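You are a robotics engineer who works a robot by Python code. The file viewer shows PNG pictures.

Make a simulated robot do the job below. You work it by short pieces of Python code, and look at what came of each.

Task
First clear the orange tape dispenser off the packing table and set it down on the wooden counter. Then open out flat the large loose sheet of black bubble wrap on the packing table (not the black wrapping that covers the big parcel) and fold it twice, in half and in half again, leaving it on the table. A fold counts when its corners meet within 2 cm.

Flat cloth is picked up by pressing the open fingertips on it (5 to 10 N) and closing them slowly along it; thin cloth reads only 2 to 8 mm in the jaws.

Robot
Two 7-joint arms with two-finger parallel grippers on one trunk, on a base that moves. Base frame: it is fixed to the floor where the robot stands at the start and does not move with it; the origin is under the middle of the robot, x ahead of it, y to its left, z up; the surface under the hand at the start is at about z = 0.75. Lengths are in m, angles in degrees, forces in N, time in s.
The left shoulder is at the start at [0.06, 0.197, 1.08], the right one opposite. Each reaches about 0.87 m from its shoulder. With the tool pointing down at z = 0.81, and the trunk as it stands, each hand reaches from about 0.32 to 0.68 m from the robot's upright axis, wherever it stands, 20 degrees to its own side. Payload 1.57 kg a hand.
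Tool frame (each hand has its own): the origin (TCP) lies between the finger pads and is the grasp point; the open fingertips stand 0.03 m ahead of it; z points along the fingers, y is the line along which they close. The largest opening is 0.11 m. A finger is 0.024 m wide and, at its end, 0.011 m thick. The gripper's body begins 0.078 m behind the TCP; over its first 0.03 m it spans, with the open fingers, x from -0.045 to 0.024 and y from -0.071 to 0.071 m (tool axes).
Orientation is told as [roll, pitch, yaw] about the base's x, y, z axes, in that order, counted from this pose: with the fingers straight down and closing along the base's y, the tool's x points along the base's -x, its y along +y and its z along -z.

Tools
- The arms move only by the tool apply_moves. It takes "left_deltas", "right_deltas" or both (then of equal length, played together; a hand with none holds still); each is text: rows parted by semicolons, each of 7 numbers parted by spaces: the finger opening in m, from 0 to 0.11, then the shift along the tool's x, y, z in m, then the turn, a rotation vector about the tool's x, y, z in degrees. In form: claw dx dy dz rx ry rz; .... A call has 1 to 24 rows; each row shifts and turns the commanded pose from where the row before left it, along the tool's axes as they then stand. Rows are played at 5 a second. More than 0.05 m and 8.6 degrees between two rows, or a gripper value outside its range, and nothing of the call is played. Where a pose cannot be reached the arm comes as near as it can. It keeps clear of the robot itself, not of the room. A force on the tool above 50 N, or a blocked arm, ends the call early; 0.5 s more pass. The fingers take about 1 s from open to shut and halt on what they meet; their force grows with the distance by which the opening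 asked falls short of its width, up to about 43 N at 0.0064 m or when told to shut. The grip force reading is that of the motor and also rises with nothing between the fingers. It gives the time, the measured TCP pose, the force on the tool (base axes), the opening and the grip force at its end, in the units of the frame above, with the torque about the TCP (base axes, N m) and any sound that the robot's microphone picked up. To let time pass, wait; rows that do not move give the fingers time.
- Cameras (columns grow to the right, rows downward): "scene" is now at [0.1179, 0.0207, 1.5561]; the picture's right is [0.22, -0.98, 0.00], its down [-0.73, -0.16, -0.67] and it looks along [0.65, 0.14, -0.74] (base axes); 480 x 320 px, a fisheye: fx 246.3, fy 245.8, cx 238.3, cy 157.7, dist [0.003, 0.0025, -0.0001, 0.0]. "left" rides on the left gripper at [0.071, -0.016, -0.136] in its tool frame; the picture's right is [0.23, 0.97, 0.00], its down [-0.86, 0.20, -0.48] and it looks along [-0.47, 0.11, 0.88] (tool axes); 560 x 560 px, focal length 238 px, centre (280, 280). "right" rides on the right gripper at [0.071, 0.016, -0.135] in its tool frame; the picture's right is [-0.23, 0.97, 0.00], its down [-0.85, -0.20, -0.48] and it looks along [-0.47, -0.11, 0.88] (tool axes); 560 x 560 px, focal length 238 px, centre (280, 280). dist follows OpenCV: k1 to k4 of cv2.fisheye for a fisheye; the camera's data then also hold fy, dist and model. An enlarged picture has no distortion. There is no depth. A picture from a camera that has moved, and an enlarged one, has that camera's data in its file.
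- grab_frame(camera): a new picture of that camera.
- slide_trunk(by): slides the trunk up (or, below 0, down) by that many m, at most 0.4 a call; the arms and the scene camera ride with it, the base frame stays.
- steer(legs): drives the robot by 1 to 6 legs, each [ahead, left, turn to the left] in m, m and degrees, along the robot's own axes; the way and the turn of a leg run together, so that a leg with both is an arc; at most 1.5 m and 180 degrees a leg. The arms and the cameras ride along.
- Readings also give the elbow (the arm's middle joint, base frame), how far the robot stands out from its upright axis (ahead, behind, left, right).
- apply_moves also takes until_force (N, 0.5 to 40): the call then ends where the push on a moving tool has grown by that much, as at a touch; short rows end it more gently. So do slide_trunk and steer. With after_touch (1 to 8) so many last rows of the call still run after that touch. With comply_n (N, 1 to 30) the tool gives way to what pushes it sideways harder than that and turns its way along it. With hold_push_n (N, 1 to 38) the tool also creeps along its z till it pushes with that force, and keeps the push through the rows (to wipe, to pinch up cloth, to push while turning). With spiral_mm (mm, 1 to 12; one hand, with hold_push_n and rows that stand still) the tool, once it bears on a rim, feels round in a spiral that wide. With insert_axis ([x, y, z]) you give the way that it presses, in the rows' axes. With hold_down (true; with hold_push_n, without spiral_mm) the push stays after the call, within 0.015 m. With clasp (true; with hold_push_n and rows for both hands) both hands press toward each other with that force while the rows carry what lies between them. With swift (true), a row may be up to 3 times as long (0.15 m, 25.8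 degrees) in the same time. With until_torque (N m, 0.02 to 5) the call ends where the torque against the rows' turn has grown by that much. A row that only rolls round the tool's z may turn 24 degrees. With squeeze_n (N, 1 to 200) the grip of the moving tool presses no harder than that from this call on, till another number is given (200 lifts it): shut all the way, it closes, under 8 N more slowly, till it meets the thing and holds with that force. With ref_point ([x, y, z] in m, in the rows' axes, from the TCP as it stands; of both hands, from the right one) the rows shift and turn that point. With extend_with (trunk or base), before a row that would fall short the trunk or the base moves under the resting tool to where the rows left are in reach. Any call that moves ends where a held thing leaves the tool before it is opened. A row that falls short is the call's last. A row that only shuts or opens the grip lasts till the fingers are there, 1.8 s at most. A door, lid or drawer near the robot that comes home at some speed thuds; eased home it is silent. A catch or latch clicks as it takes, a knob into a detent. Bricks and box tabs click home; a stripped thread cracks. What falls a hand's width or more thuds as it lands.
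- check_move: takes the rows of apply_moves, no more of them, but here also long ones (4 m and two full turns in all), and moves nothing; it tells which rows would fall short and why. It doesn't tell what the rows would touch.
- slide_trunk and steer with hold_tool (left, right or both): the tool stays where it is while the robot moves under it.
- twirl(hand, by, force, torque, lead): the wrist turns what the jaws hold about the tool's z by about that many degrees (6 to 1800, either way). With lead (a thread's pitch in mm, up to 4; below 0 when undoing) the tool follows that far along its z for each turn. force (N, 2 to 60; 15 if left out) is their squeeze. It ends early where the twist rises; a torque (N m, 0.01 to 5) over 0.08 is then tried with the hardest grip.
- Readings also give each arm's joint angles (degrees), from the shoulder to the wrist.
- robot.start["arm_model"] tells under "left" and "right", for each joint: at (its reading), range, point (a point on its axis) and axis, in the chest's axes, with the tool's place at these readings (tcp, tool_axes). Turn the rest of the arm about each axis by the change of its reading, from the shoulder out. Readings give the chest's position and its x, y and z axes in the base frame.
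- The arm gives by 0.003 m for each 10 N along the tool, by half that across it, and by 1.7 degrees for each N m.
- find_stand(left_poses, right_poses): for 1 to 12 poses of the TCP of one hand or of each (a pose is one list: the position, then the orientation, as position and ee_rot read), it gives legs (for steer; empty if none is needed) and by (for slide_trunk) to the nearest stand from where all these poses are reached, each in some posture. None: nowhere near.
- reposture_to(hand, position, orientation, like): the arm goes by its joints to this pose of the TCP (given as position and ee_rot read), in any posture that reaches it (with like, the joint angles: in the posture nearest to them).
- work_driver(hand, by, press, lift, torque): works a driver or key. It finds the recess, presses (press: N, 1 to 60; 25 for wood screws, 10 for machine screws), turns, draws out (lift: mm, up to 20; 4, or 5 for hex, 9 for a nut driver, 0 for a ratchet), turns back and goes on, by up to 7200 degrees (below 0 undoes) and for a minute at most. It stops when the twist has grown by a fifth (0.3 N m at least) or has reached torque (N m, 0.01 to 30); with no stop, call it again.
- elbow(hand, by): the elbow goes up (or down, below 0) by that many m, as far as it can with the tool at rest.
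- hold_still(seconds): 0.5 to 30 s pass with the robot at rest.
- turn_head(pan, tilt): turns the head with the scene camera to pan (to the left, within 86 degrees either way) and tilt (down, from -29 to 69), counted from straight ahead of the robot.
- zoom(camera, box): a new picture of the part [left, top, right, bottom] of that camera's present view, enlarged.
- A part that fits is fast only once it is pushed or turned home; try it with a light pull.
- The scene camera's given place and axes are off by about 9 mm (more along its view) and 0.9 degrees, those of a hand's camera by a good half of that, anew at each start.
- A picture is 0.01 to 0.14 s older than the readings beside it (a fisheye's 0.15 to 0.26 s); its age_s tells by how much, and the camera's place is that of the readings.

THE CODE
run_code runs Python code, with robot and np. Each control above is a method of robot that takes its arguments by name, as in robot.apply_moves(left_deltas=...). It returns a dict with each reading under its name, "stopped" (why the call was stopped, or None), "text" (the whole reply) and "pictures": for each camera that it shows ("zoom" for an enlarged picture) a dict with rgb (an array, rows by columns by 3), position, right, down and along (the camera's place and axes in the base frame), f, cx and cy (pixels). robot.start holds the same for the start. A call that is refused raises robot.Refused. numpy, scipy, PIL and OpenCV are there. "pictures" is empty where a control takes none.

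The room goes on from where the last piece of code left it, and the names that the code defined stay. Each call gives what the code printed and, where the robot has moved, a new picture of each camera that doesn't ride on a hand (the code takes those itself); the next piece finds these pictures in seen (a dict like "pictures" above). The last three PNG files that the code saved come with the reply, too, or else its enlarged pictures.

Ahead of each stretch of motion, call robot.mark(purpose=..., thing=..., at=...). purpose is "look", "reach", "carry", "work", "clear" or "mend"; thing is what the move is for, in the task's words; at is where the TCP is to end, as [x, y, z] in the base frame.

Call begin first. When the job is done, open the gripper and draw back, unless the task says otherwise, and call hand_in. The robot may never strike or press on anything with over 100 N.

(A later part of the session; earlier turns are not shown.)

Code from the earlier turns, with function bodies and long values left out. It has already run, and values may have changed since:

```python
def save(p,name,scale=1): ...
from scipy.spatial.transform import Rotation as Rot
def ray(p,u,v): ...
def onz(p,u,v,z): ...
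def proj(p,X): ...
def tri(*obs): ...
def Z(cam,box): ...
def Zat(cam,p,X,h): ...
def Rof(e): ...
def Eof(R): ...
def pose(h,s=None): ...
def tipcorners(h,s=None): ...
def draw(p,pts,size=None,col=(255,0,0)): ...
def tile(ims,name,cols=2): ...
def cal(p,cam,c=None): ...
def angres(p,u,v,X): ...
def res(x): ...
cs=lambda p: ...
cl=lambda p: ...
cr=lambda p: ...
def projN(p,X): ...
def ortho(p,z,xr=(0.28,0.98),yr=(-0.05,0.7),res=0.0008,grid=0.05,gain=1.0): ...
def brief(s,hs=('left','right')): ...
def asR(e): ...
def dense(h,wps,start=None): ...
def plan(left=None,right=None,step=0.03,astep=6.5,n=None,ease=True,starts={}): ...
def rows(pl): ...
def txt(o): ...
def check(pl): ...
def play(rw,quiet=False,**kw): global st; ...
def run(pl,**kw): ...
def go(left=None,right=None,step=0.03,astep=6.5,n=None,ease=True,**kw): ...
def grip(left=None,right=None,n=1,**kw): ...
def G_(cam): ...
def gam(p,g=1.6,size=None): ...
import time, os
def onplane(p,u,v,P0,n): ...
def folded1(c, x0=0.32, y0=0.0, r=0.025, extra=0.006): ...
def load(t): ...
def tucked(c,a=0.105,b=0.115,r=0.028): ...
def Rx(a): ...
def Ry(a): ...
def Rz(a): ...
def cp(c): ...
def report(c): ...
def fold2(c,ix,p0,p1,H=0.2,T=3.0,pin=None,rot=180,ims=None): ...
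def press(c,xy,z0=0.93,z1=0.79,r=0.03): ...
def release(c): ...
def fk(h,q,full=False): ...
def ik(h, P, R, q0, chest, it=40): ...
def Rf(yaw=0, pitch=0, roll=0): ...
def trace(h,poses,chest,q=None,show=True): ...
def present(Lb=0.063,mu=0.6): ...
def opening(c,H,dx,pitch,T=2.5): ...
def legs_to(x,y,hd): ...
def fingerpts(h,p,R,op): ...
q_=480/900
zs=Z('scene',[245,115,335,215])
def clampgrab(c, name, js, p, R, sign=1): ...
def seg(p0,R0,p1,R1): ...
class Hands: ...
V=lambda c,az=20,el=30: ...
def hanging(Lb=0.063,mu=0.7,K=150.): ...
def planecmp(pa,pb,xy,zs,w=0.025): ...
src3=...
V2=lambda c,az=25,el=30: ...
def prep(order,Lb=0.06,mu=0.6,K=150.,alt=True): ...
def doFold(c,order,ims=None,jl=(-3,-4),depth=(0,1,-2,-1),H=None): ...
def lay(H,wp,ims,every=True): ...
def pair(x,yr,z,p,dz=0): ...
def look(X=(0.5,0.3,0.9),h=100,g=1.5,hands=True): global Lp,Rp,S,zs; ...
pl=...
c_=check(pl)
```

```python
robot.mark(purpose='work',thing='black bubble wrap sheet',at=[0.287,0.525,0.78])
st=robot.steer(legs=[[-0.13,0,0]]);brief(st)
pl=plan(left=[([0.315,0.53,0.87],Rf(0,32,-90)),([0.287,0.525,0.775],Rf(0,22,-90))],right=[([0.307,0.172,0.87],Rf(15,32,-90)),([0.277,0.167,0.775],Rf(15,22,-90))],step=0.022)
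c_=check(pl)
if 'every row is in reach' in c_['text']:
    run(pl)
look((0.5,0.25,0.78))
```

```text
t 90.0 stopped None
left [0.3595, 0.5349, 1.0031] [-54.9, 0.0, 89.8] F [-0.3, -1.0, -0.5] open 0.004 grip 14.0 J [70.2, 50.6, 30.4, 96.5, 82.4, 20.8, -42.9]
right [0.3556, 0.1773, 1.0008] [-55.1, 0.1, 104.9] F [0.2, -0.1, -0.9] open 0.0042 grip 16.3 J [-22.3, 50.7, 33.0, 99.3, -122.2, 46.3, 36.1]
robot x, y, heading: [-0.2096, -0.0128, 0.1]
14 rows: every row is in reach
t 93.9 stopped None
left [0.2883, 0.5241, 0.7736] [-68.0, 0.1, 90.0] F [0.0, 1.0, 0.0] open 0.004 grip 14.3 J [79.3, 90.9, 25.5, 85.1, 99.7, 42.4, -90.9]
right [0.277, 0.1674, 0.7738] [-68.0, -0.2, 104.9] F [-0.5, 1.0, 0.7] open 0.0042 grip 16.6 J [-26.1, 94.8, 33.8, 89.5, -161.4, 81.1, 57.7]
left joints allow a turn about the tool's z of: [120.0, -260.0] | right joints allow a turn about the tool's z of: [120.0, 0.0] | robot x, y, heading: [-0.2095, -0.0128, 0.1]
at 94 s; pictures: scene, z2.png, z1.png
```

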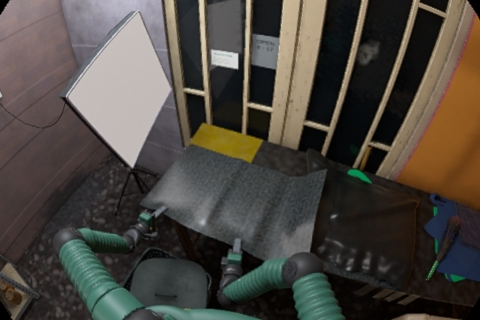

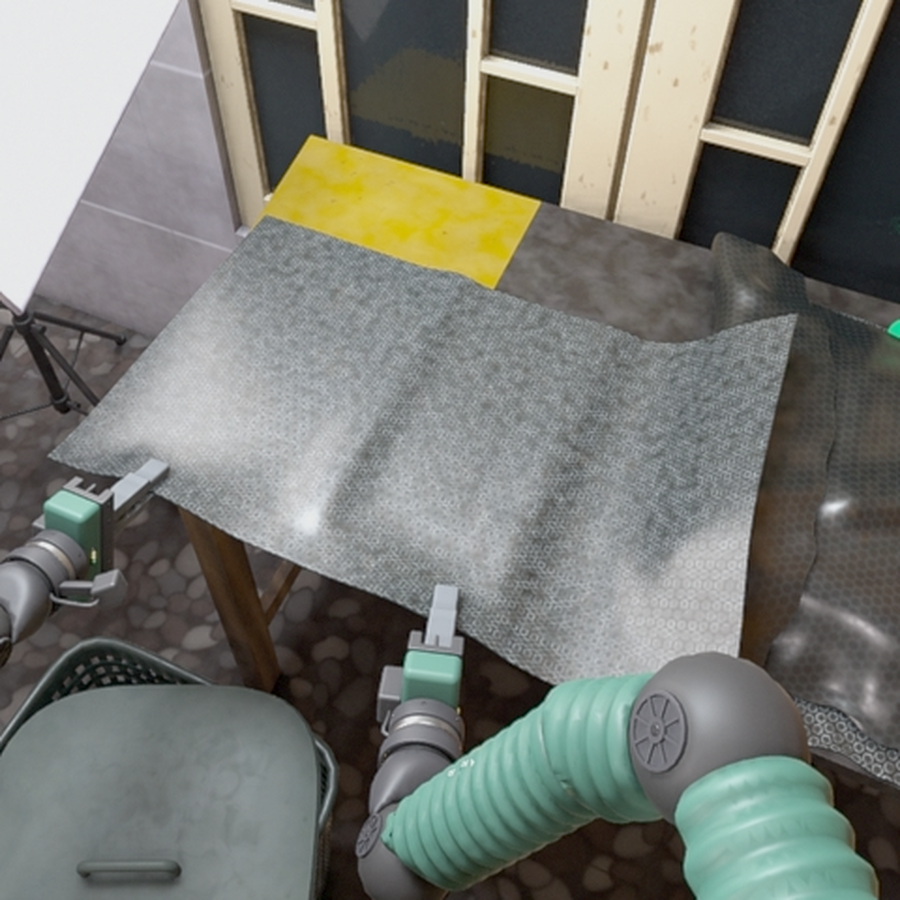

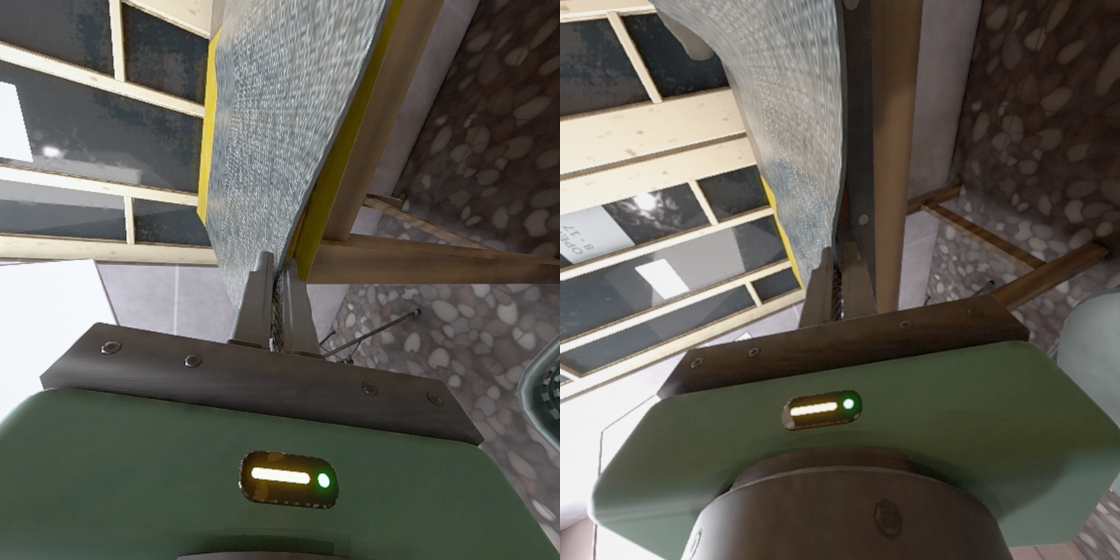

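```python
S11,zs11,L11,R11=S,zs,Lp,Rp
zr=Z('right',[60,0,330,270]);gam(zr,1.6,800).save('z2.png')
for nm,(u,v) in dict(A=(50,457),D=(268,217),C=(797,314),far1=(495,289),far2=(645,341),near=(300,566),near2=(552,682),re=(740,655)).items(): print(nm,[onz(cs(zs),u*q_,v*q_,z_)[:2] for z_ in (0.753,0.78,0.81,0.84,0.87)])
ortho(cs(zs),0.755,(0.2,0.95),(-0.25,0.78),0.001).save('z1.png')
```

```text
A [array([0.2874, 0.6544]), array([0.2762, 0.6359]), array([0.2637, 0.6154]), array([0.2512, 0.5949]), array([0.2387, 0.5744])]
D [array([0.7358, 0.6262]), array([0.7113, 0.6086]), array([0.684, 0.589]), array([0.6567, 0.5695]), array([0.6295, 0.5499])]
C [array([ 0.8386, -0.1078]), array([ 0.811 , -0.1036]), array([ 0.7803, -0.099 ]), array([ 0.7497, -0.0944]), array([ 0.719 , -0.0898])]
far1 [array([0.7279, 0.2754]), array([0.7036, 0.2681]), array([0.6766, 0.2601]), array([0.6496, 0.2521]), array([0.6226, 0.2441])]
far2 [array([0.716 , 0.0673]), array([0.692 , 0.0663]), array([0.6654, 0.0651]), array([0.6388, 0.0639]), array([0.6122, 0.0628])]
near [array([0.2778, 0.3298]), array([0.2668, 0.321 ]), array([0.2546, 0.3112]), array([0.2425, 0.3014]), array([0.2303, 0.2916])]
near2 [array([0.264 , 0.0512]), array([0.2535, 0.0506]), array([0.2418, 0.05  ]), array([0.23  , 0.0494]), array([0.2183, 0.0487])]
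re [array([ 0.3582, -0.1119]), array([ 0.3448, -0.1077]), array([ 0.33  , -0.1029]), array([ 0.3152, -0.0982]), array([ 0.3004, -0.0934])]
at 94 s; pictures: z2.png, z1.png
```

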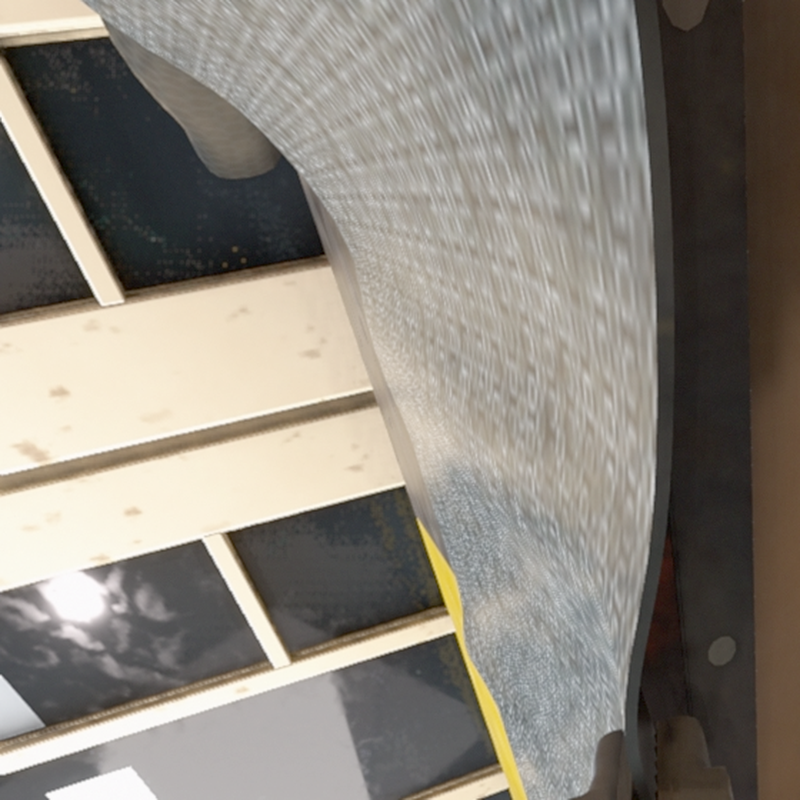

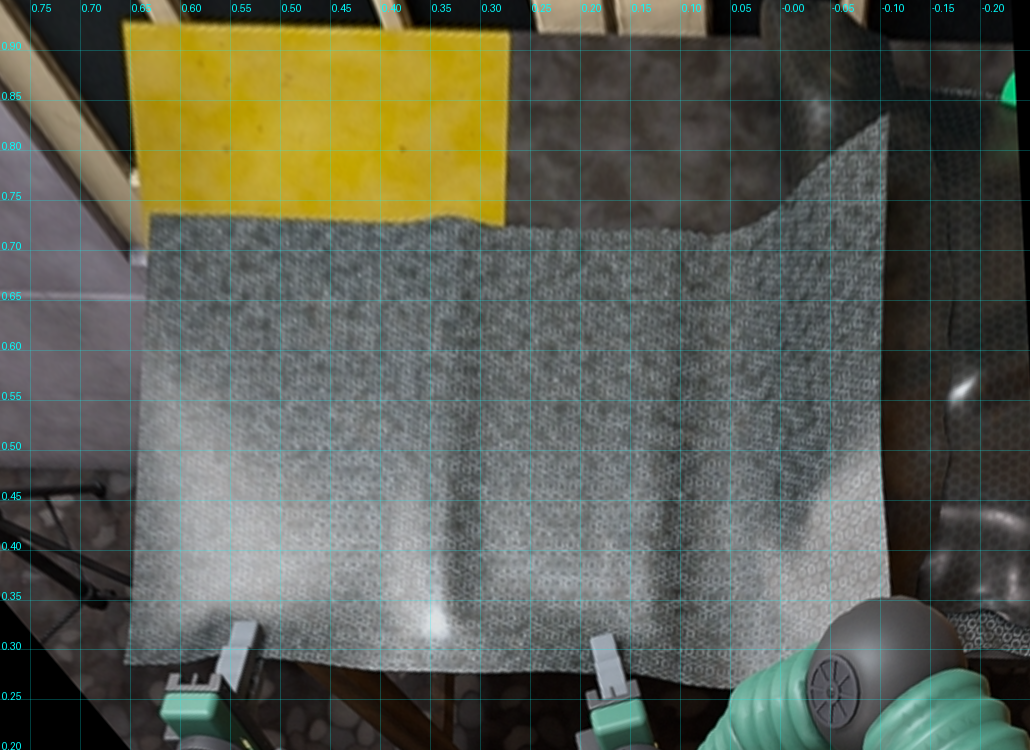

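```python
ch=(-0.2095,-0.0128,1.18,0.1)
for roll in (-90,90,-270):
    print('roll',roll)
    sq=[([0.23,0.15,0.79],Rf(15,22,-90)),([0.20,0.0,0.86],Rf(35,25,(-90+roll)/2)),([0.23,-0.16,0.83],Rf(60,20,roll)),([0.28,-0.08,0.81],Rf(60,20,roll))]
    q,_=trace('right',sq,ch)
    R_h=Rz(120)@Rf(60,90,roll)
    q,_=trace('right',[([0.3,0.0,1.1],Rz(30)@Rf(60,70,roll)),([0.3,0.1,1.35],Rz(80)@Rf(60,90,roll)),([0.3,0.12,1.4],Rf(0,60,roll+180)),([0.45,0.12,1.1],Rf(30,45,roll+180)),([0.27,0.12,0.78],Rf(30,15,roll+180))],ch,q)
```

```text
roll -90
r [0.23 0.15 0.79] err 0.000 0.0 [ -48.   83.   13.   99. -142.   78.   80.] elbow [0.05 0.03 1.18]
r [0.2  0.   0.86] err 0.000 0.0 [ -87.   94.  -38.  138. -161.   86.  150.] elbow [-0.12  0.1   1.13]
r [ 0.23 -0.16  0.83] err 0.035 7.1 [ -74.  149.  -55.  110. -135.  109.  168.] elbow [-0.08 -0.08  0.9 ]
r [ 0.28 -0.08  0.81] err 0.000 0.0 [ -63.  135.  -65.  105. -154.  111.  165.] elbow [-0.03 -0.04  0.95]
r [0.3 0.  1.1] err 0.159 45.0 [ -69.  149. -100.  127. -154.  111.  165.] elbow [-0.06 -0.07  0.92]
r [0.3  0.1  1.35] err 0.360 62.1 [ -93.  152. -100.  144. -154.  111.  158.] elbow [-0.12 -0.06  0.91]
r [0.3  0.12 1.4 ] err 0.295 65.7 [ -74.  128. -100.  144. -154.  111.   68.] elbow [-0.05  0.02  0.99]
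r [0.45 0.12 1.1 ] err 0.084 32.6 [ -47.  139. -132.  101. -154.   83.   52.] elbow [ 0.02 -0.07  0.96]
r [0.27 0.12 0.78] err 0.000 0.0 [ -90.  106.  -39.   99. -137.   58.  -43.] elbow [-0.13  0.08  1.07]
roll 90
r [0.23 0.15 0.79] err 0.000 0.0 [ -48.   83.   13.   99. -142.   78.   80.] elbow [0.05 0.03 1.18]
r [0.2  0.   0.86] err 0.037 12.1 [ -33.   67.   14.  138. -160.   90.  168.] elbow [ 0.1  -0.04  1.27]
r [ 0.23 -0.16  0.83] err 0.000 0.0 [  60.   83.   28.  112. -112.  -39.   88.] elbow [ 0.02 -0.47  1.18]
r [ 0.28 -0.08  0.81] err 0.000 0.0 [ 42.  87.  28. 105. -91. -41.  80.] elbow [ 0.09 -0.41  1.17]
r [0.3 0.  1.1] err 0.000 0.0 [ 29.  51.  73.  89. -35.  63.  45.] elbow [ 0.08 -0.3   1.37]
r [0.3  0.1  1.35] err 0.042 7.0 [-34.  39.   0.  26.  -0. 108. -15.] elbow [ 0.03 -0.08  1.4 ]
r [0.3  0.12 1.4 ] err 0.007 1.0 [-38.  43.  49.  13. -64. 105. -50.] elbow [ 0.01 -0.05  1.39]
r [0.45 0.12 1.1 ] err 0.000 0.0 [ -2.  48.  43.  79. -66.  26. -46.] elbow [ 0.09 -0.18  1.37]
r [0.27 0.12 0.78] err 0.000 0.0 [ -73.   95.  -25.   99. -147.   71.  119.] elbow [-0.05  0.08  1.12]
roll -270
r [0.23 0.15 0.79] err 0.000 0.0 [ -48.   83.   13.   99. -142.   78.   80.] elbow [0.05 0.03 1.18]
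r [0.2  0.   0.86] err 0.000 0.0 [ -91.   96.  -40.  138. -160.   84.   65.] elbow [-0.13  0.09  1.12]
r [ 0.23 -0.16  0.83] err 0.018 4.0 [ -74.  150.  -58.  115. -134.  112.   -2.] elbow [-0.08 -0.09  0.9 ]
r [ 0.28 -0.08  0.81] err 0.000 0.0 [ -74.  151.  -70.  105. -137.  102.    0.] elbow [-0.08 -0.09  0.9 ]
r [0.3 0.  1.1] err 0.243 51.4 [ -74.  152.  -87.  105. -137.  102.   -5.] elbow [-0.08 -0.08  0.91]
r [0.3  0.1  1.35] err 0.338 92.8 [ -73.  129.  -87.  105. -137.  102.  -60.] elbow [-0.05  0.01  0.98]
r [0.3  0.12 1.4 ] err 0.230 82.9 [ -49.  140. -139.  105. -137.   58. -113.] elbow [ 0.01 -0.06  0.96]
r [0.45 0.12 1.1 ] err 0.095 43.9 [ -44.  152. -139.  111. -137.   74. -122.] elbow [-0.01 -0.11  0.92]
r [0.27 0.12 0.78] err 0.000 0.1 [-126.  142.  -60.   99. -139.   23. -169.] elbow [-0.23 -0.05  0.92]
at 94 s; pictures: none, as the robot has not moved
```

```python
src4=src3.replace("hp=0.06*tt_*(2-tt_);gy=0.06*(2-2*tt_)/0.07","h0=np.clip(0.035+0.3*(X[:,0]-0.31),0.035,0.08);hp=h0*tt_*(2-tt_);gy=h0*(2-2*tt_)/0.07")
CL=load(src4)
def flatstate(Lb=0.057,mu=0.7):
    c=CL.Cloth(Lb=Lb,L=0.79,nv=26,W=0.45,mu=mu,mus=mu);v=c.UV[:,1];u=c.UV[:,0]
    s=np.linspace(0,0.79,791);th=np.radians(42)*np.clip((0.2-s)/0.06,0,1)
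    yy=np.cumsum(np.cos(th))*.001;zz=-np.cumsum(np.sin(th))*.001;yy+=0.65-yy[-1];zz+=0.753-zz[-1]
    c.X=np.c_[0.275+u,np.interp(v,s,yy),np.interp(v,s,zz)];c.run(1.2);return c
def cornergrab(c,name,i0,j0,p,R,Rs):
    # Rs: columns = directions of the sheet's u and v and its normal in the tool's frame
    di=1 if i0==0 else -1;dj=1 if j0==0 else -1
    ix=[c.I[i0+di*a,j0+dj*b] for a in (0,1) for b in (0,1)];m=c.UV[ix].mean(0)
    loc=np.array([Rs[:,:2]@(c.UV[i]-m) for i in ix])+[0,0,0.012];c.grab(name,ix,p,R,flat=loc)
cF=flatstate();print(cF.corners())
RB=Rf(60,0,90);pB=cF.X[[cF.I[0,0],cF.I[1,1]]].mean(0)-0.012*RB[:,2]
V3=lambda c,az=10,el=20:c.view(az,el,250,c=(0.4,0.25,1.02),sc=0.85)
ims=[];t0=time.time();SB={}
for nm,(p1,a1,pt) in dict(a=([0.25,0.1,1.3],45,70),b=([0.25,0.1,1.45],90,80),c=([0.2,0.15,1.45],120,80)).items():
    c=cp(cF);cornergrab(c,'R',0,0,pB,RB,RB.T);H=Hands(c,R=(pB,RB))
    H.to(1.0,R=([0.26,0.0,1.05],Rz(a1*.3)@Rf(60,45,90)));H.to(1.5,R=(p1,Rz(a1)@Rf(60,pt,90)));c.run(1.0);SB[nm]=H
    print(nm,c.corners().round(2).tolist());ims+=[V3(c),V3(c,90,10),V3(c,0,89)]
print(time.time()-t0);tile(ims,'z1.png',3)
```

```text
[[ 0.2857 -0.135   0.7898]
 [ 0.2778  0.6496  0.7309]
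 [ 0.7228 -0.104   0.8556]
 [ 0.725   0.65    0.7494]]
a [[0.25, 0.1, 1.31], [0.22, 0.62, 0.76], [0.45, -0.19, 1.06], [0.62, 0.42, 0.75]]
b [[0.25, 0.09, 1.46], [-0.03, 0.26, 0.75], [0.26, -0.12, 1.13], [0.41, 0.34, 0.75]]
c [[0.2, 0.14, 1.46], [-0.05, 0.23, 0.74], [0.22, -0.04, 1.13], [0.37, 0.36, 0.75]]
23.782012224197388
at 94 s; pictures: z1.png
```

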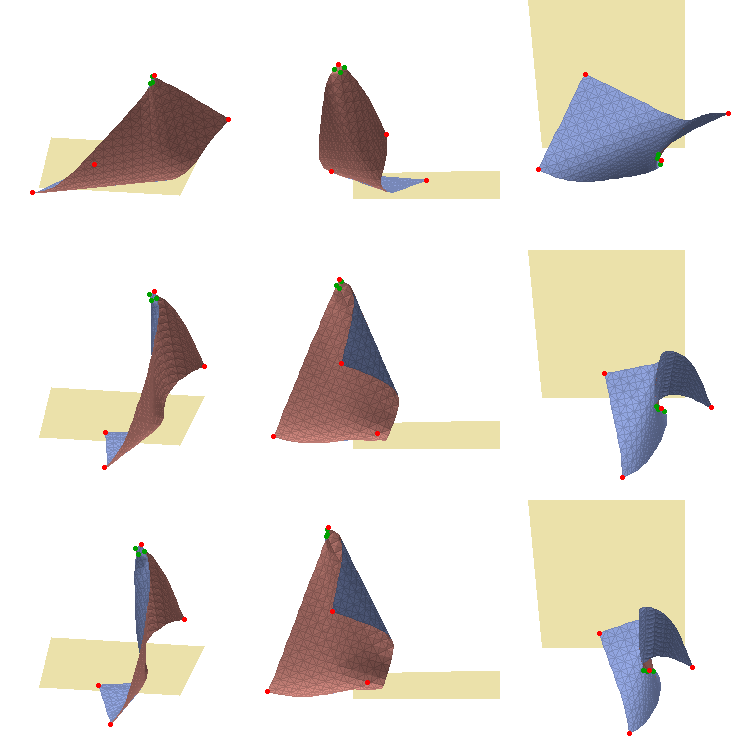

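```python
V3=lambda c,az=10,el=20:c.view(az,el,250,c=(0.35,0.2,1.2),sc=0.75)
def Cinfo(c):
    I=c.I;C=c.X[I[-1,0]];a=c.X[I[-3,0]]-C;b=c.X[I[-1,2]]-C;a/=np.linalg.norm(a);b/=np.linalg.norm(b)
    print(' C',C.round(2),'toB',a.round(2),'toD',b.round(2),'A',c.X[I[0,-1]].round(2),'D',c.X[I[-1,-1]].round(2))
def spin(H,T,p1,a0,a1,pt0,pt1,roll=90):
    p0=np.array(H.P['R'][0]);p1=np.array(p1);f=lambda t:(p0+(p1-p0)*t,Rz(a0+(a1-a0)*t)@Rf(60,pt0+(pt1-pt0)*t,roll));H.c.run(T,R=f);H.P['R']=f(1)
ims=[];t0=time.time()
c=cp(cF);cornergrab(c,'R',0,0,pB,RB,RB.T);H0=Hands(c,R=(pB,RB))
H=H0.cp();spin(H,1.0,[0.26,0.0,1.05],0,10,0,50);spin(H,2,[0.3,0.1,1.68],10,90,50,90);H.c.run(0.8);Cinfo(H.c);ims+=[V3(H.c),V3(H.c,0,89)]
spin(H,2,[0.3,0.1,1.68],90,180,90,90);H.c.run(1.5);Cinfo(H.c);ims+=[V3(H.c),V3(H.c,0,89)]
H=H0.cp();spin(H,1.0,[0.25,0.1,0.98],0,0,0,80);spin(H,1.0,[0.22,0.35,1.05],0,10,80,120);H.c.run(0.6);Cinfo(H.c);ims+=[V3(H.c),V3(H.c,0,89)]
spin(H,2,[0.35,0.2,1.55],10,90,120,100);H.c.run(1.0);Cinfo(H.c);ims+=[V3(H.c),V3(H.c,0,89)]
print(time.time()-t0);tile(ims,'z1.png',4)
```

```text
C [ 0.46 -0.09  1.37] toB [-0.15  0.58  0.8 ] toD [ 0.33  0.79 -0.51] A [-0.04 -0.    0.98] D [0.32 0.14 0.78]
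 C [0.43 0.31 1.36] toB [-0.49 -0.33  0.8 ] toD [-0.84 -0.04 -0.54] A [ 0.6  -0.07  0.97] D [0.22 0.07 0.78]
 C [0.53 0.24 0.76] toB [-0.63  0.28  0.72] toD [-0.19 -0.96  0.21] A [0.36 0.72 0.64] D [0.75 0.54 0.75]
 C [0.24 0.41 1.2 ] toB [ 0.39 -0.34  0.86] toD [ 0.88 -0.12 -0.45] A [0.05 0.2  0.83] D [0.47 0.32 0.75]
28.965503692626953
at 94 s; pictures: z1.png
```

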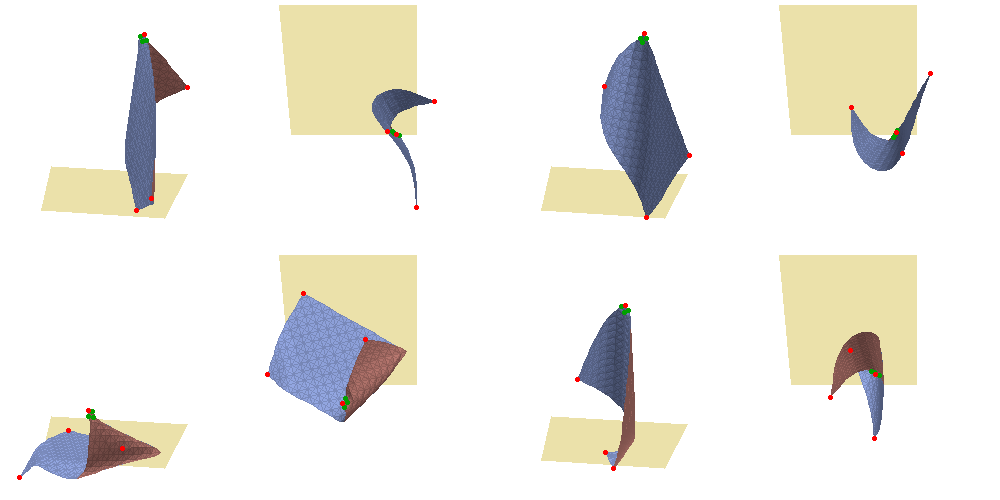

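```python
def path(H,h,wps):
    for T,p,R in wps: H.to(T,**{h:(p,R)})
def Rdown(spin_,lean=0,leandir=0,roll=90):
    # straight down after pitching from yaw 60, spun about the vertical, then leaning its tip toward leandir
    return Rz(leandir)@Ry(-lean)@Rz(-leandir)@Rz(spin_)@Rf(60,90,roll)
W1=[(0.8,[0.25,0.06,0.95],Rf(60,70,90)),(0.8,[0.2,0.26,0.98],Rdown(10)),(1.0,[0.25,0.22,1.2],Rdown(60)),(1.0,[0.3,0.15,1.42],Rdown(110,25,0))]
ims=[];t0=time.time()
V3=lambda c,az=10,el=20:c.view(az,el,250,c=(0.35,0.25,1.05),sc=0.85)
for mu,Lb in ((0.4,0.057),(1.0,0.057),(0.7,0.05)):
    H=H0.cp();H.c.mu=H.c.mus=mu;H.c.kb=H.c.kb*(Lb/0.057)**3
    path(H,'R',W1[:2]);ims.append(V3(H.c));path(H,'R',W1[2:3]);ims.append(V3(H.c));path(H,'R',W1[3:]);H.c.run(0.8);Cinfo(H.c);ims+=[V3(H.c),V3(H.c,0,89)]
print(time.time()-t0);tile(ims,'z1.png',4)
```

```text
C [ 0.37 -0.02  1.11] toB [0.09 0.49 0.86] toD [ 0.75  0.54 -0.39] A [0.01 0.21 0.72] D [0.37 0.46 0.75]
 C [ 0.32 -0.02  1.11] toB [0.2  0.45 0.87] toD [ 0.88  0.32 -0.36] A [0.06 0.36 0.75] D [0.5  0.45 0.75]
 C [0.26 0.05 1.08] toB [0.31 0.23 0.92] toD [ 0.94  0.05 -0.33] A [0.05 0.31 0.73] D [0.47 0.46 0.75]
29.63372826576233
at 94 s; pictures: z1.png
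```

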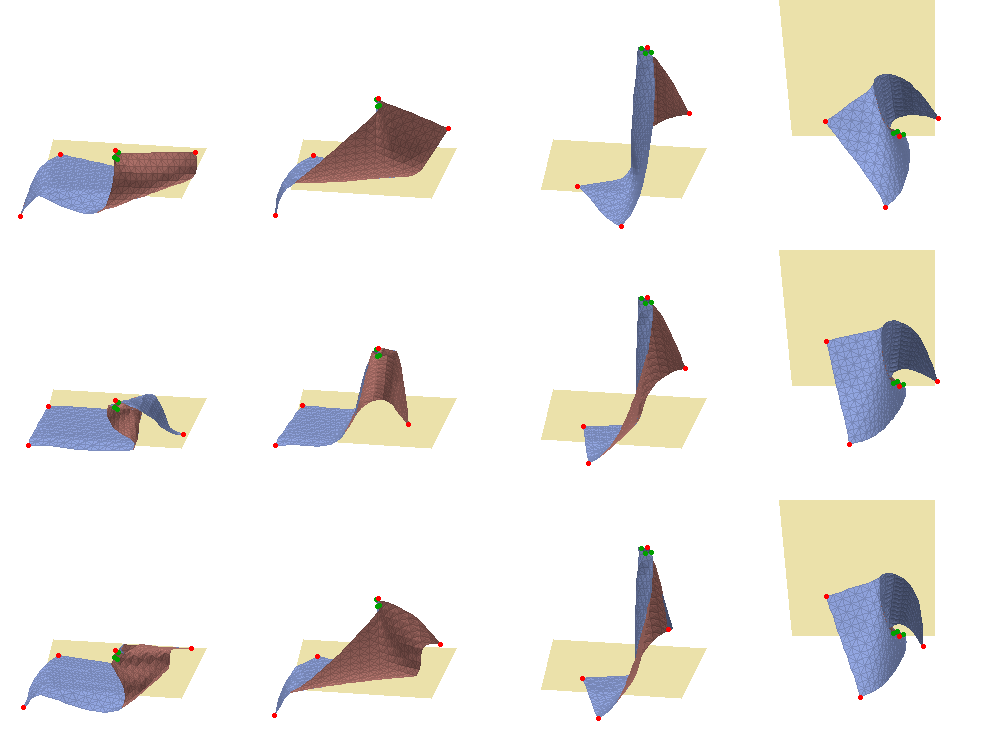

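```python
W2=[(0.8,[0.26,0.1,0.98],Rf(50,45,110)),(1.2,[0.24,0.47,1.0],Rf(30,45,170)),(1.0,[0.3,0.36,1.22],Rf(20,50,210)),(1.0,[0.35,0.2,1.42],Rf(20,55,240))]
ims=[];t0=time.time();SB2={}
for mu,Lb in ((0.4,0.057),(1.0,0.057),(0.7,0.05)):
    H=H0.cp();H.c.mu=H.c.mus=mu;H.c.kb=H.c.kb*(Lb/0.057)**3
    path(H,'R',W2[:2]);ims.append(V3(H.c));path(H,'R',W2[2:3]);ims.append(V3(H.c));path(H,'R',W2[3:]);H.c.run(0.8);Cinfo(H.c);ims+=[V3(H.c),V3(H.c,0,89)];SB2[mu]=H
print(time.time()-t0);tile(ims,'z1.png',4)
```

```text
C [0.17 0.31 1.04] toB [ 0.39 -0.25  0.89] toD [ 0.44 -0.8  -0.42] A [0.35 0.62 0.82] D [0.66 0.32 0.75]
 C [0.15 0.29 1.04] toB [ 0.44 -0.19  0.88] toD [ 0.64 -0.61 -0.46] A [0.3  0.65 0.84] D [0.66 0.42 0.75]
 C [0.14 0.28 1.05] toB [ 0.51 -0.13  0.85] toD [ 0.61 -0.65 -0.46] A [0.35 0.67 0.85] D [0.66 0.37 0.75]
31.09391713142395
at 94 s; pictures: z1.png
```

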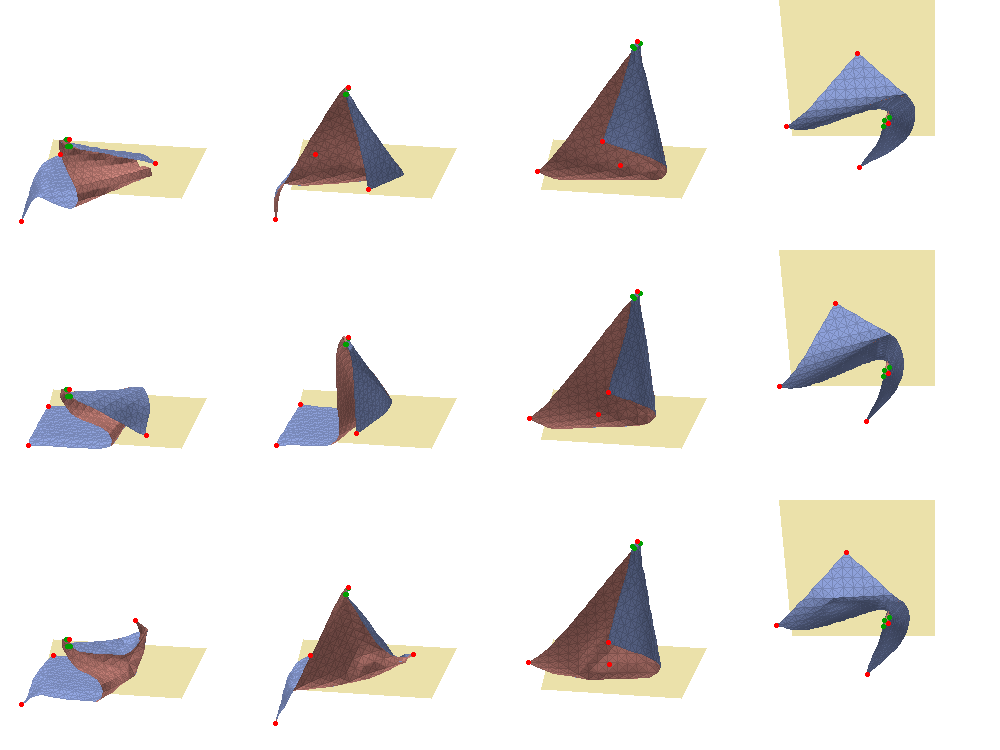

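```python
W3=[(0.8,[0.27,0.05,1.0],Rf(50,40,130)),(1.0,[0.31,0.2,1.22],Rf(35,50,190)),(1.0,[0.35,0.22,1.42],Rf(20,50,250))]
ims=[];t0=time.time();SB2={}
for mu,Lb in ((0.4,0.057),(1.0,0.057),(0.7,0.05)):
    H=H0.cp();H.c.mu=H.c.mus=mu;H.c.kb=H.c.kb*(Lb/0.057)**3
    path(H,'R',W3[:1]);ims.append(V3(H.c));path(H,'R',W3[1:2]);ims.append(V3(H.c));path(H,'R',W3[2:]);H.c.run(0.8);Cinfo(H.c);ims+=[V3(H.c),V3(H.c,0,89)];SB2[mu]=H
print(time.time()-t0);tile(ims,'z1.png',4)
for q0 in ([42,87,28,105,-91,-41,80],[42,87,28,105,89,41,-100]):
    print(q0)
    q,_=trace('right',[([0.27,-0.1,0.81],Rf(60,15,90))]+[(p,R) for T,p,R in W3[:2]],(-0.21,-0.013,1.18,0),q0)
    q,_=trace('right',[([0.33,0.21,1.32],Rf(28,50,220)),([0.33,0.2,1.42],Rf(20,50,250)),([0.3,0.12,1.55],Rf(20,50,270)),([0.45,0.12,1.15],Rf(25,35,270))],(-0.21,-0.013,1.35,0),q)
    q,_=trace('right',[([0.35,0.12,0.95],Rf(30,25,270)),([0.27,0.12,0.78],Rf(30,15,270))],(-0.21,-0.013,1.1,0),q)
```

```text
C [0.21 0.37 1.04] toB [ 0.28 -0.34  0.9 ] toD [ 0.25 -0.88 -0.4 ] A [0.35 0.64 0.82] D [0.66 0.34 0.75]
 C [0.18 0.35 1.04] toB [ 0.36 -0.29  0.89] toD [ 0.48 -0.76 -0.44] A [0.34 0.67 0.85] D [0.67 0.41 0.75]
 C [0.13 0.01 1.13] toB [0.39 0.67 0.63] toD [ 0.6   0.34 -0.72] A [0.4  0.68 0.85] D [0.68 0.36 0.75]
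21.82511830329895
[42, 87, 28, 105, -91, -41, 80]
r [ 0.27 -0.1   0.81] err 0.000 0.0 [ 40.  87.  21. 103. -94. -53.  82.] elbow [ 0.09 -0.4   1.16]
r [0.27 0.05 1.  ] err 0.000 0.0 [ 25.  44.  53. 130.   4. -21.  81.] elbow [ 0.07 -0.28  1.39]
r [0.31 0.2  1.22] err 0.000 0.0 [-89.  44. -76.  82.  60.  50. 163.] elbow [-0.11  0.01  1.4 ]
r [0.33 0.21 1.32] err 0.035 16.2 [-95.  48. -77.  98.  93.  34. 163.] elbow [-0.14  0.03  1.55]
r [0.33 0.2  1.42] err 0.000 0.0 [-20.  35.  46.  68. 125. -58. 122.] elbow [ 0.02 -0.12  1.59]
r [0.3  0.12 1.55] err 0.000 0.0 [ -1.  26.  67.  63. 130. -74. 130.] elbow [-0.01 -0.18  1.63]
r [0.45 0.12 1.15] err 0.000 0.0 [-53.  59. -33.  89. 153.  19. 143.] elbow [0.03 0.   1.49]
r [0.35 0.12 0.95] err 0.000 0.0 [-89.  74. -70. 117. 161.  48. 169.] elbow [-0.12  0.09  1.18]
r [0.27 0.12 0.78] err 0.072 22.6 [-99.  81. -62. 115. 161.  39. 169.] elbow [-0.17  0.1   1.13]
[42, 87, 28, 105, 89, 41, -100]
r [ 0.27 -0.1   0.81] err 0.000 0.0 [ 49.  92.  30. 103.  77.  43. -96.] elbow [ 0.06 -0.43  1.14]
r [0.27 0.05 1.  ] err 0.000 0.0 [ -5.  31.  18. 130. 145.  28. -45.] elbow [ 0.03 -0.18  1.43]
r [0.31 0.2  1.22] err 0.000 0.0 [-13.  29.  45.  82. 137. -42.  46.] elbow [ 0.01 -0.15  1.44]
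r [0.33 0.21 1.32] err 0.000 0.0 [-18.  38.  43.  82. 120. -41.  96.] elbow [ 0.04 -0.13  1.58]
r [0.33 0.2  1.42] err 0.000 0.0 [-16.  37.  55.  68. 119. -61. 124.] elbow [ 0.04 -0.13  1.59]
r [0.3  0.12 1.55] err 0.000 0.0 [  1.  27.  72.  63. 127. -75. 131.] elbow [ 0.   -0.18  1.62]
r [0.45 0.12 1.15] err 0.000 0.0 [-52.  58. -32.  89. 154.  19. 142.] elbow [ 0.03 -0.    1.49]
r [0.35 0.12 0.95] err 0.000 0.0 [-89.  74. -70. 117. 161.  48. 169.] elbow [-0.11  0.09  1.18]
r [0.27 0.12 0.78] err 0.072 22.5 [-99.  81. -62. 115. 161.  39. 169.] elbow [-0.17  0.1   1.13]
at 94 s; pictures: z1.png
```

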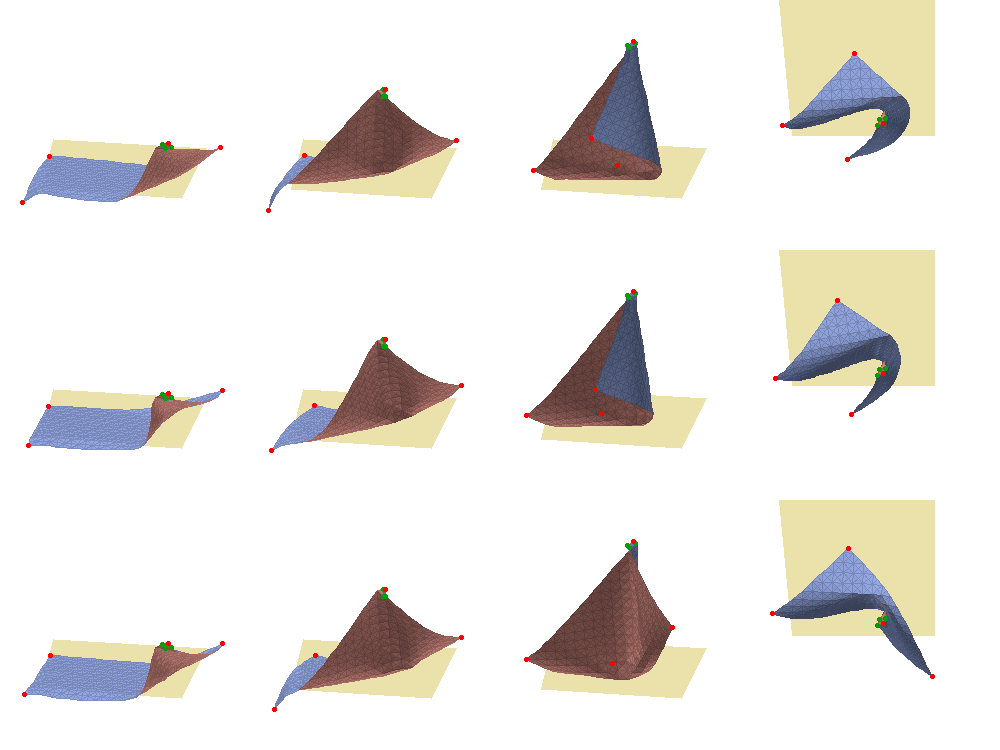

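```python
for q0 in ([42,87,28,105,-91,-41,-100],[20,75,0,105,-110,-45,-80]):
    print(q0)
    q,_=trace('right',[([0.27,-0.1,0.81],Rf(60,15,-90)),([0.27,0.05,1.0],Rf(50,40,-50)),([0.31,0.2,1.22],Rf(35,50,10))],(-0.21,-0.013,1.18,0),q0)
    q,_=trace('right',[([0.33,0.21,1.32],Rf(28,50,40)),([0.33,0.2,1.42],Rf(20,50,70)),([0.3,0.12,1.55],Rf(20,50,90)),([0.55,0.12,1.25],Rf(25,35,90))],(-0.21,-0.013,1.35,0),q)
    q,_=trace('right',[([0.4,0.12,0.95],Rf(30,25,90)),([0.27,0.12,0.78],Rf(30,15,90))],(-0.21,-0.013,1.1,0),q)
H=SB2[1.0].cp();c=H.c;I=c.I
C=c.X[I[-1,0]];a=c.X[I[-3,0]]-C;b=c.X[I[-1,2]]-C;b/=np.linalg.norm(b);a-=(a@b)*b;a/=np.linalg.norm(a)
zt_=np.cos(.26)*b+np.sin(.26)*a;n_=np.cross(a,b);print('n',n_)
def frame(z_,y_): z_=z_/np.linalg.norm(z_);y_=y_-(y_@z_)*z_;y_/=np.linalg.norm(y_);return np.c_[np.cross(y_,z_),y_,z_]
RC=frame(zt_,n_);pC=c.X[[I[-1,0],I[-2,1]]].mean(0)-0.012*zt_
cornergrab(c,'L',c.nu,0,pC,RC,RC.T@np.c_[-a,b,np.cross(-a,b)]);H.P['L']=(pC,RC)
# which final frame keeps the short edge pointing right
for roll in (90,-90):
    Rt=Rf(-15,50,roll);print(roll,(Rt@RC.T@a).round(2),np.degrees(Rot.from_matrix(Rt@RC.T).magnitude()))
HC=H
```

```text
[42, 87, 28, 105, -91, -41, -100]
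r [ 0.27 -0.1   0.81] err 0.000 0.0 [ 41.  88.  22. 103. -95. -52. -98.] elbow [ 0.09 -0.41  1.16]
r [0.27 0.05 1.  ] err 0.000 0.0 [ 19.  39.  45. 130.  -9. -22. -81.] elbow [ 0.06 -0.26  1.41]
r [0.31 0.2  1.22] err 0.000 0.0 [-74.  29. -43.  82.  25.  38.   2.] elbow [-0.08 -0.05  1.44]
r [0.33 0.21 1.32] err 0.000 0.0 [-75.  39. -45.  82.  30.  31.  37.] elbow [-0.07 -0.01  1.58]
r [0.33 0.2  1.42] err 0.000 0.0 [-78.  38. -56.  68.  24.  49.  81.] elbow [-0.08 -0.02  1.58]
r [0.3  0.12 1.55] err 0.000 0.0 [-80.  23. -59.  63.  14.  64.  99.] elbow [-0.1  -0.08  1.63]
r [0.55 0.12 1.25] err 0.000 0.0 [-34.  59. -18.  57.  46.  13.  57.] elbow [ 0.09 -0.06  1.48]
r [0.4  0.12 0.95] err 0.000 0.0 [ -2.  51.  37. 107.  16. -39.  52.] elbow [ 0.1  -0.18  1.28]
r [0.27 0.12 0.78] err 0.000 0.0 [ -9.  84.  32. 113.  -6. -84.  55.] elbow [ 0.15 -0.14  1.1 ]
[20, 75, 0, 105, -110, -45, -80]
r [ 0.27 -0.1   0.81] err 0.000 0.0 [ 36.  86.  17. 103. -90. -57. -98.] elbow [ 0.11 -0.38  1.17]
r [0.27 0.05 1.  ] err 0.000 0.0 [ 16.  38.  42. 130. -13. -22. -76.] elbow [ 0.06 -0.25  1.41]
r [0.31 0.2  1.22] err 0.000 0.0 [-72.  28. -40.  82.  22.  37.   3.] elbow [-0.08 -0.06  1.44]
r [0.33 0.21 1.32] err 0.000 0.0 [-73.  38. -43.  82.  27.  30.  39.] elbow [-0.07 -0.02  1.58]
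r [0.33 0.2  1.42] err 0.000 0.0 [-78.  37. -54.  68.  22.  49.  82.] elbow [-0.08 -0.02  1.59]
r [0.3  0.12 1.55] err 0.000 0.0 [-80.  22. -58.  63.  13.  64.  99.] elbow [-0.1  -0.08  1.63]
r [0.55 0.12 1.25] err 0.000 0.0 [-34.  59. -18.  57.  45.  13.  58.] elbow [ 0.09 -0.06  1.48]
r [0.4  0.12 0.95] err 0.000 0.0 [ -3.  50.  36. 107.  16. -39.  52.] elbow [ 0.1  -0.18  1.28]
r [0.27 0.12 0.78] err 0.000 0.0 [ -9.  84.  32. 113.  -6. -84.  56.] elbow [ 0.15 -0.14  1.1 ]
n [ 0.8028  0.5807 -0.1355]
90 [-0.09 -0.98 -0.2 ] 88.7295556360456
-90 [ 0.41  0.89 -0.2 ] 113.12814839568954
at 94 s; pictures: none, as the robot has not moved
```

```python
ims=[];t0=time.time()
V3=lambda c,az=40,el=20:c.view(az,el,250,c=(0.4,0.3,1.1),sc=0.8)
H=HC.cp();H.c.mu=H.c.mus=0.7
def both(H,T,x,z,pt,yl=0.535,d=0.385,rl=90,rr=270): H.to(T,L=([x,yl,z],Rf(-15,pt,rl)),R=([x,yl-d,z],Rf(25,pt,rr)))
H.to(1.0,L=([0.25,0.48,1.3],Rf(-30,45,140)),R=([0.33,0.18,1.5],Rf(22,50,260)));ims.append(V3(H.c))
both(H,1.0,0.24,1.6,55,d=0.41);ims.append(V3(H.c));H.c.run(1.5);ims.append(V3(H.c));print(H.c.corners().round(2).tolist())
both(H,0.6,0.22,1.46,55,d=0.41);H.c.run(0.5);ims.append(V3(H.c,90,5));print(H.c.corners().round(2).tolist());HH=H.cp()
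both(H,1.0,0.42,1.42,50,d=0.41);ims.append(V3(H.c,90,5));print(H.c.corners().round(3).tolist())
both(H,1.0,0.56,1.25,35,d=0.41);ims.append(V3(H.c,90,5));print(H.c.corners().round(3).tolist())
both(H,0.8,0.54,1.05,35,d=0.41);ims.append(V3(H.c,90,5))
both(H,0.8,0.40,0.87,25,d=0.41);ims.append(V3(H.c,90,5))
both(H,0.8,0.285,0.785,15,d=0.41);ims.append(V3(H.c,90,5));ims.append(V3(H.c));print(H.c.corners().round(3).tolist())
print(time.time()-t0);tile(ims,'z1.png',5)
qa=np.array(st['right_joint angles']);ch=(-0.2095,-0.0128,1.18,0.1)
qs,_=trace('right',[([0.277,0.167,0.774],Rf(15,22,-90)),([0.2,0.13,0.83],Rf(15,25,-90))],ch,qa)
qe,_=trace('right',[([0.2,-0.21,0.86],Rf(55,20,-90))],ch,[42,87,28,105,-91,-41,-100])
for t_ in np.linspace(0,1,9):
    P,R=fk('right',qs+(qe-qs)*t_);print((P+np.array(ch[:3])).round(3),R[:,2].round(2))
```

```text
[[0.24, 0.12, 1.61], [0.26, 0.09, 0.82], [0.24, 0.55, 1.61], [0.25, 0.54, 0.82]]
[[0.22, 0.12, 1.47], [0.25, 0.09, 0.68], [0.22, 0.55, 1.47], [0.24, 0.54, 0.68]]
[[0.417, 0.118, 1.427], [0.304, 0.095, 0.658], [0.419, 0.546, 1.425], [0.309, 0.544, 0.652]]
[[0.556, 0.117, 1.255], [0.265, 0.095, 0.646], [0.558, 0.547, 1.254], [0.262, 0.545, 0.646]]
[[0.28, 0.117, 0.787], [0.263, 0.095, 0.647], [0.282, 0.547, 0.787], [0.267, 0.545, 0.644]]
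18.20647954940796
r [0.277 0.167 0.774] err 0.000 0.0 [ -46.   87.   11.   88. -144.   70.   77.] elbow [0.06 0.02 1.16]
r [0.2  0.13 0.83] err 0.000 0.0 [ -63.   72.    1.  113. -133.   69.   93.] elbow [-0.01  0.06  1.24]
r [ 0.2  -0.21  0.86] err 0.000 0.0 [  55.   72.   13.  120. -101.  -55.  -98.] elbow [ 0.03 -0.46  1.25]
[0.2   0.129 0.83 ] [ 0.88  0.23 -0.42]
[0.226 0.017 0.771] [ 0.74 -0.06 -0.67]
[ 0.206 -0.075  0.726] [ 0.47 -0.22 -0.86]
[ 0.164 -0.131  0.7  ] [ 0.16 -0.19 -0.97]
[ 0.124 -0.149  0.694] [-0.08  0.01 -1.  ]
[ 0.107 -0.144  0.709] [-0.16  0.3  -0.94]
[ 0.121 -0.139  0.745] [-0.05  0.6  -0.8 ]
[ 0.159 -0.156  0.796] [ 0.21  0.78 -0.6 ]
[ 0.2   -0.211  0.86 ] [ 0.54  0.77 -0.34]
at 94 s; pictures: z1.png
```

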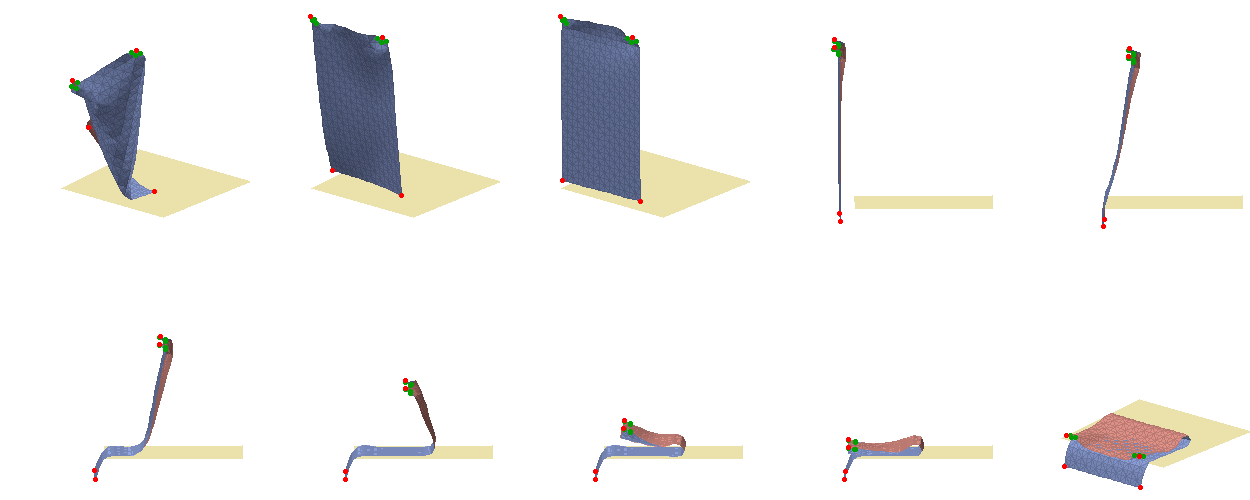

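```python
wp=[([0.225,0.152,0.795],Rf(15,22,-90),0.02),([0.19,0.0,0.83],Rf(20,30,-90),0.03),([0.19,-0.2,0.85],Rf(40,25,-90),0.04),([0.225,-0.185,0.83],Rf(58,15,-90),0.04),([0.27,-0.11,0.805],Rf(58,15,-90),0.04)]
c_=check(plan(right=wp))
wp2=wp+[([0.27,0.05,1.0],Rf(50,40,-50)),([0.31,0.2,1.22],Rf(35,50,10)),([0.33,0.2,1.3],Rf(20,50,90))]
c_=check(plan(right=wp2))
print(robot.find_stand(right_poses=[[0.27,-0.11,0.805,*Eof(Rf(58,15,-90))]])['text'])
```

```text
25 rows: right hand would fall short: row 10, 11, 12, 13, 14, 15, 16, 17, 18, 19, 20, 21, 22, 23, 24 (row 10: the arm would meet the robot's body; short by 0.011 m and 1.0 degrees; another posture of the arm reaches the last pose; with extend_with the robot looks for a place from which the rows are in reach)
65 rows: right hand would fall short: row 6, 7, 8, 9, 10, 11, 12, 13, 14, 15, 16, 17, 18, 19, 20, 21, 22, 23, 24 (row 6: the arm would meet the robot's body; short by 0.074 m and 6.0 degrees; another posture of the arm reaches the last pose; with extend_with the robot looks for a place from which the rows are in reach)
legs: []
by: 0.0
at 94 s; pictures: scene
```

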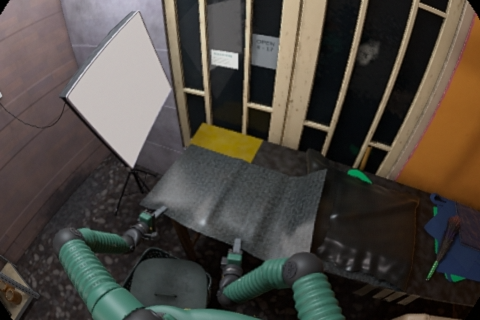

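```python
ch=(-0.2095,-0.0128,1.18,0.1)
for rl in (-180,0):
    q,_=trace('left',[([0.288,0.524,0.774],Rf(0,22,-90)),([0.15,0.55,0.9],Rf(-10,35,-90))],ch)
    q,_=trace('left',[([0.13,0.47,1.05],Rf(-35,30,(-90+rl)/2)),([0.18,0.36,1.04],Rf(-50,20,rl)),([0.25,0.48,1.3],Rf(-30,45,(-90+rl)/2)),([0.24,0.535,1.58],Rf(-15,50,-90))],(-0.21,-0.013,1.35,0),q)
pL,_=pose('left');pR,_=pose('right')
pl=plan(left=[(pL-0.008*Rf(0,22,-90)[:,2],None,0.018),(pL-0.055*Rf(0,22,-90)[:,2],None,0.03),([0.15,0.55,0.88],Rf(-10,40,-90),0.05)],right=[(pR-0.008*Rf(15,22,-90)[:,2],None,0.018),(pR-0.05*Rf(15,22,-90)[:,2],Rf(15,25,-90),0.03),([0.2,0.12,0.87],Rf(15,50,-90),0.044)],step=0.02)
c_=check(pl)
if 'every row is in reach' in c_['text']:
    robot.mark(purpose='clear',thing='black bubble wrap sheet',at=[0.15,0.55,0.88])
    grip(left=0.016,right=0.016,quiet=True)
    run(pl)
    look((0.5,0.25,0.78),hands=False)
```

```text
l [0.288 0.524 0.774] err 0.000 0.0 [ 79.  92.  25.  83.  98.  42. -89.] elbow [-0.08  0.48  1.14]
l [0.15 0.55 0.9 ] err 0.000 0.0 [ 82.  58.   8. 104.  76.  50. -65.] elbow [-0.11  0.46  1.32]
l [0.13 0.47 1.05] err 0.000 0.0 [ 76.  64.   1.  98.  61.  67. -27.] elbow [-0.08  0.47  1.46]
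l [0.18 0.36 1.04] err 0.000 0.0 [68. 71.  6. 98. 59. 70. 13.] elbow [-0.03  0.46  1.42]
l [0.25 0.48 1.3 ] err 0.000 0.0 [59. 29.  4. 94. 49. 64. 24.] elbow [-0.06  0.34  1.61]
l [0.24  0.535 1.58 ] err 0.000 0.0 [ 60.  35.   6.  26.  34. 101.  32.] elbow [-0.05  0.36  1.59]
l [0.288 0.524 0.774] err 0.000 0.0 [ 79.  92.  25.  83.  98.  42. -89.] elbow [-0.08  0.48  1.14]
l [0.15 0.55 0.9 ] err 0.000 0.0 [ 82.  58.   8. 104.  76.  50. -65.] elbow [-0.11  0.46  1.32]
l [0.13 0.47 1.05] err 0.000 0.0 [  84.   65.   11.   98.   52.   60. -112.] elbow [-0.12  0.48  1.45]
l [0.18 0.36 1.04] err 0.000 0.0 [  93.   81.   36.   98.   24.   52. -144.] elbow [-0.15  0.49  1.37]
l [0.25 0.48 1.3 ] err 0.000 0.0 [ 75.  30.  25.  94.  39.  59. -60.] elbow [-0.09  0.36  1.6 ]
l [0.24  0.535 1.58 ] err 0.000 0.0 [ 62.  35.  13.  26.  30. 101.  33.] elbow [-0.05  0.36  1.59]
11 rows: every row is in reach
t 98.4 stopped None
left [0.1495, 0.5504, 0.8812] [-49.6, -0.2, 80.0] F [-0.1, -0.3, -0.1] open 0.0501 grip 0.1 J [82.6, 56.7, 11.0, 105.3, 73.0, 42.5, -63.4]
right [0.2027, 0.1199, 0.8718] [-40.0, 0.2, 105.1] F [0.4, -0.4, 0.1] open 0.044 grip 0.0 J [-12.9, 64.7, 47.2, 121.1, -129.2, 63.7, 44.8]
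left joints allow a turn about the tool's z of: [210.0, -230.0] | right joints allow a turn about the tool's z of: [170.0, -70.0] | robot x, y, heading: [-0.2095, -0.0128, 0.1]
at 98 s; pictures: scene, z2.png
```

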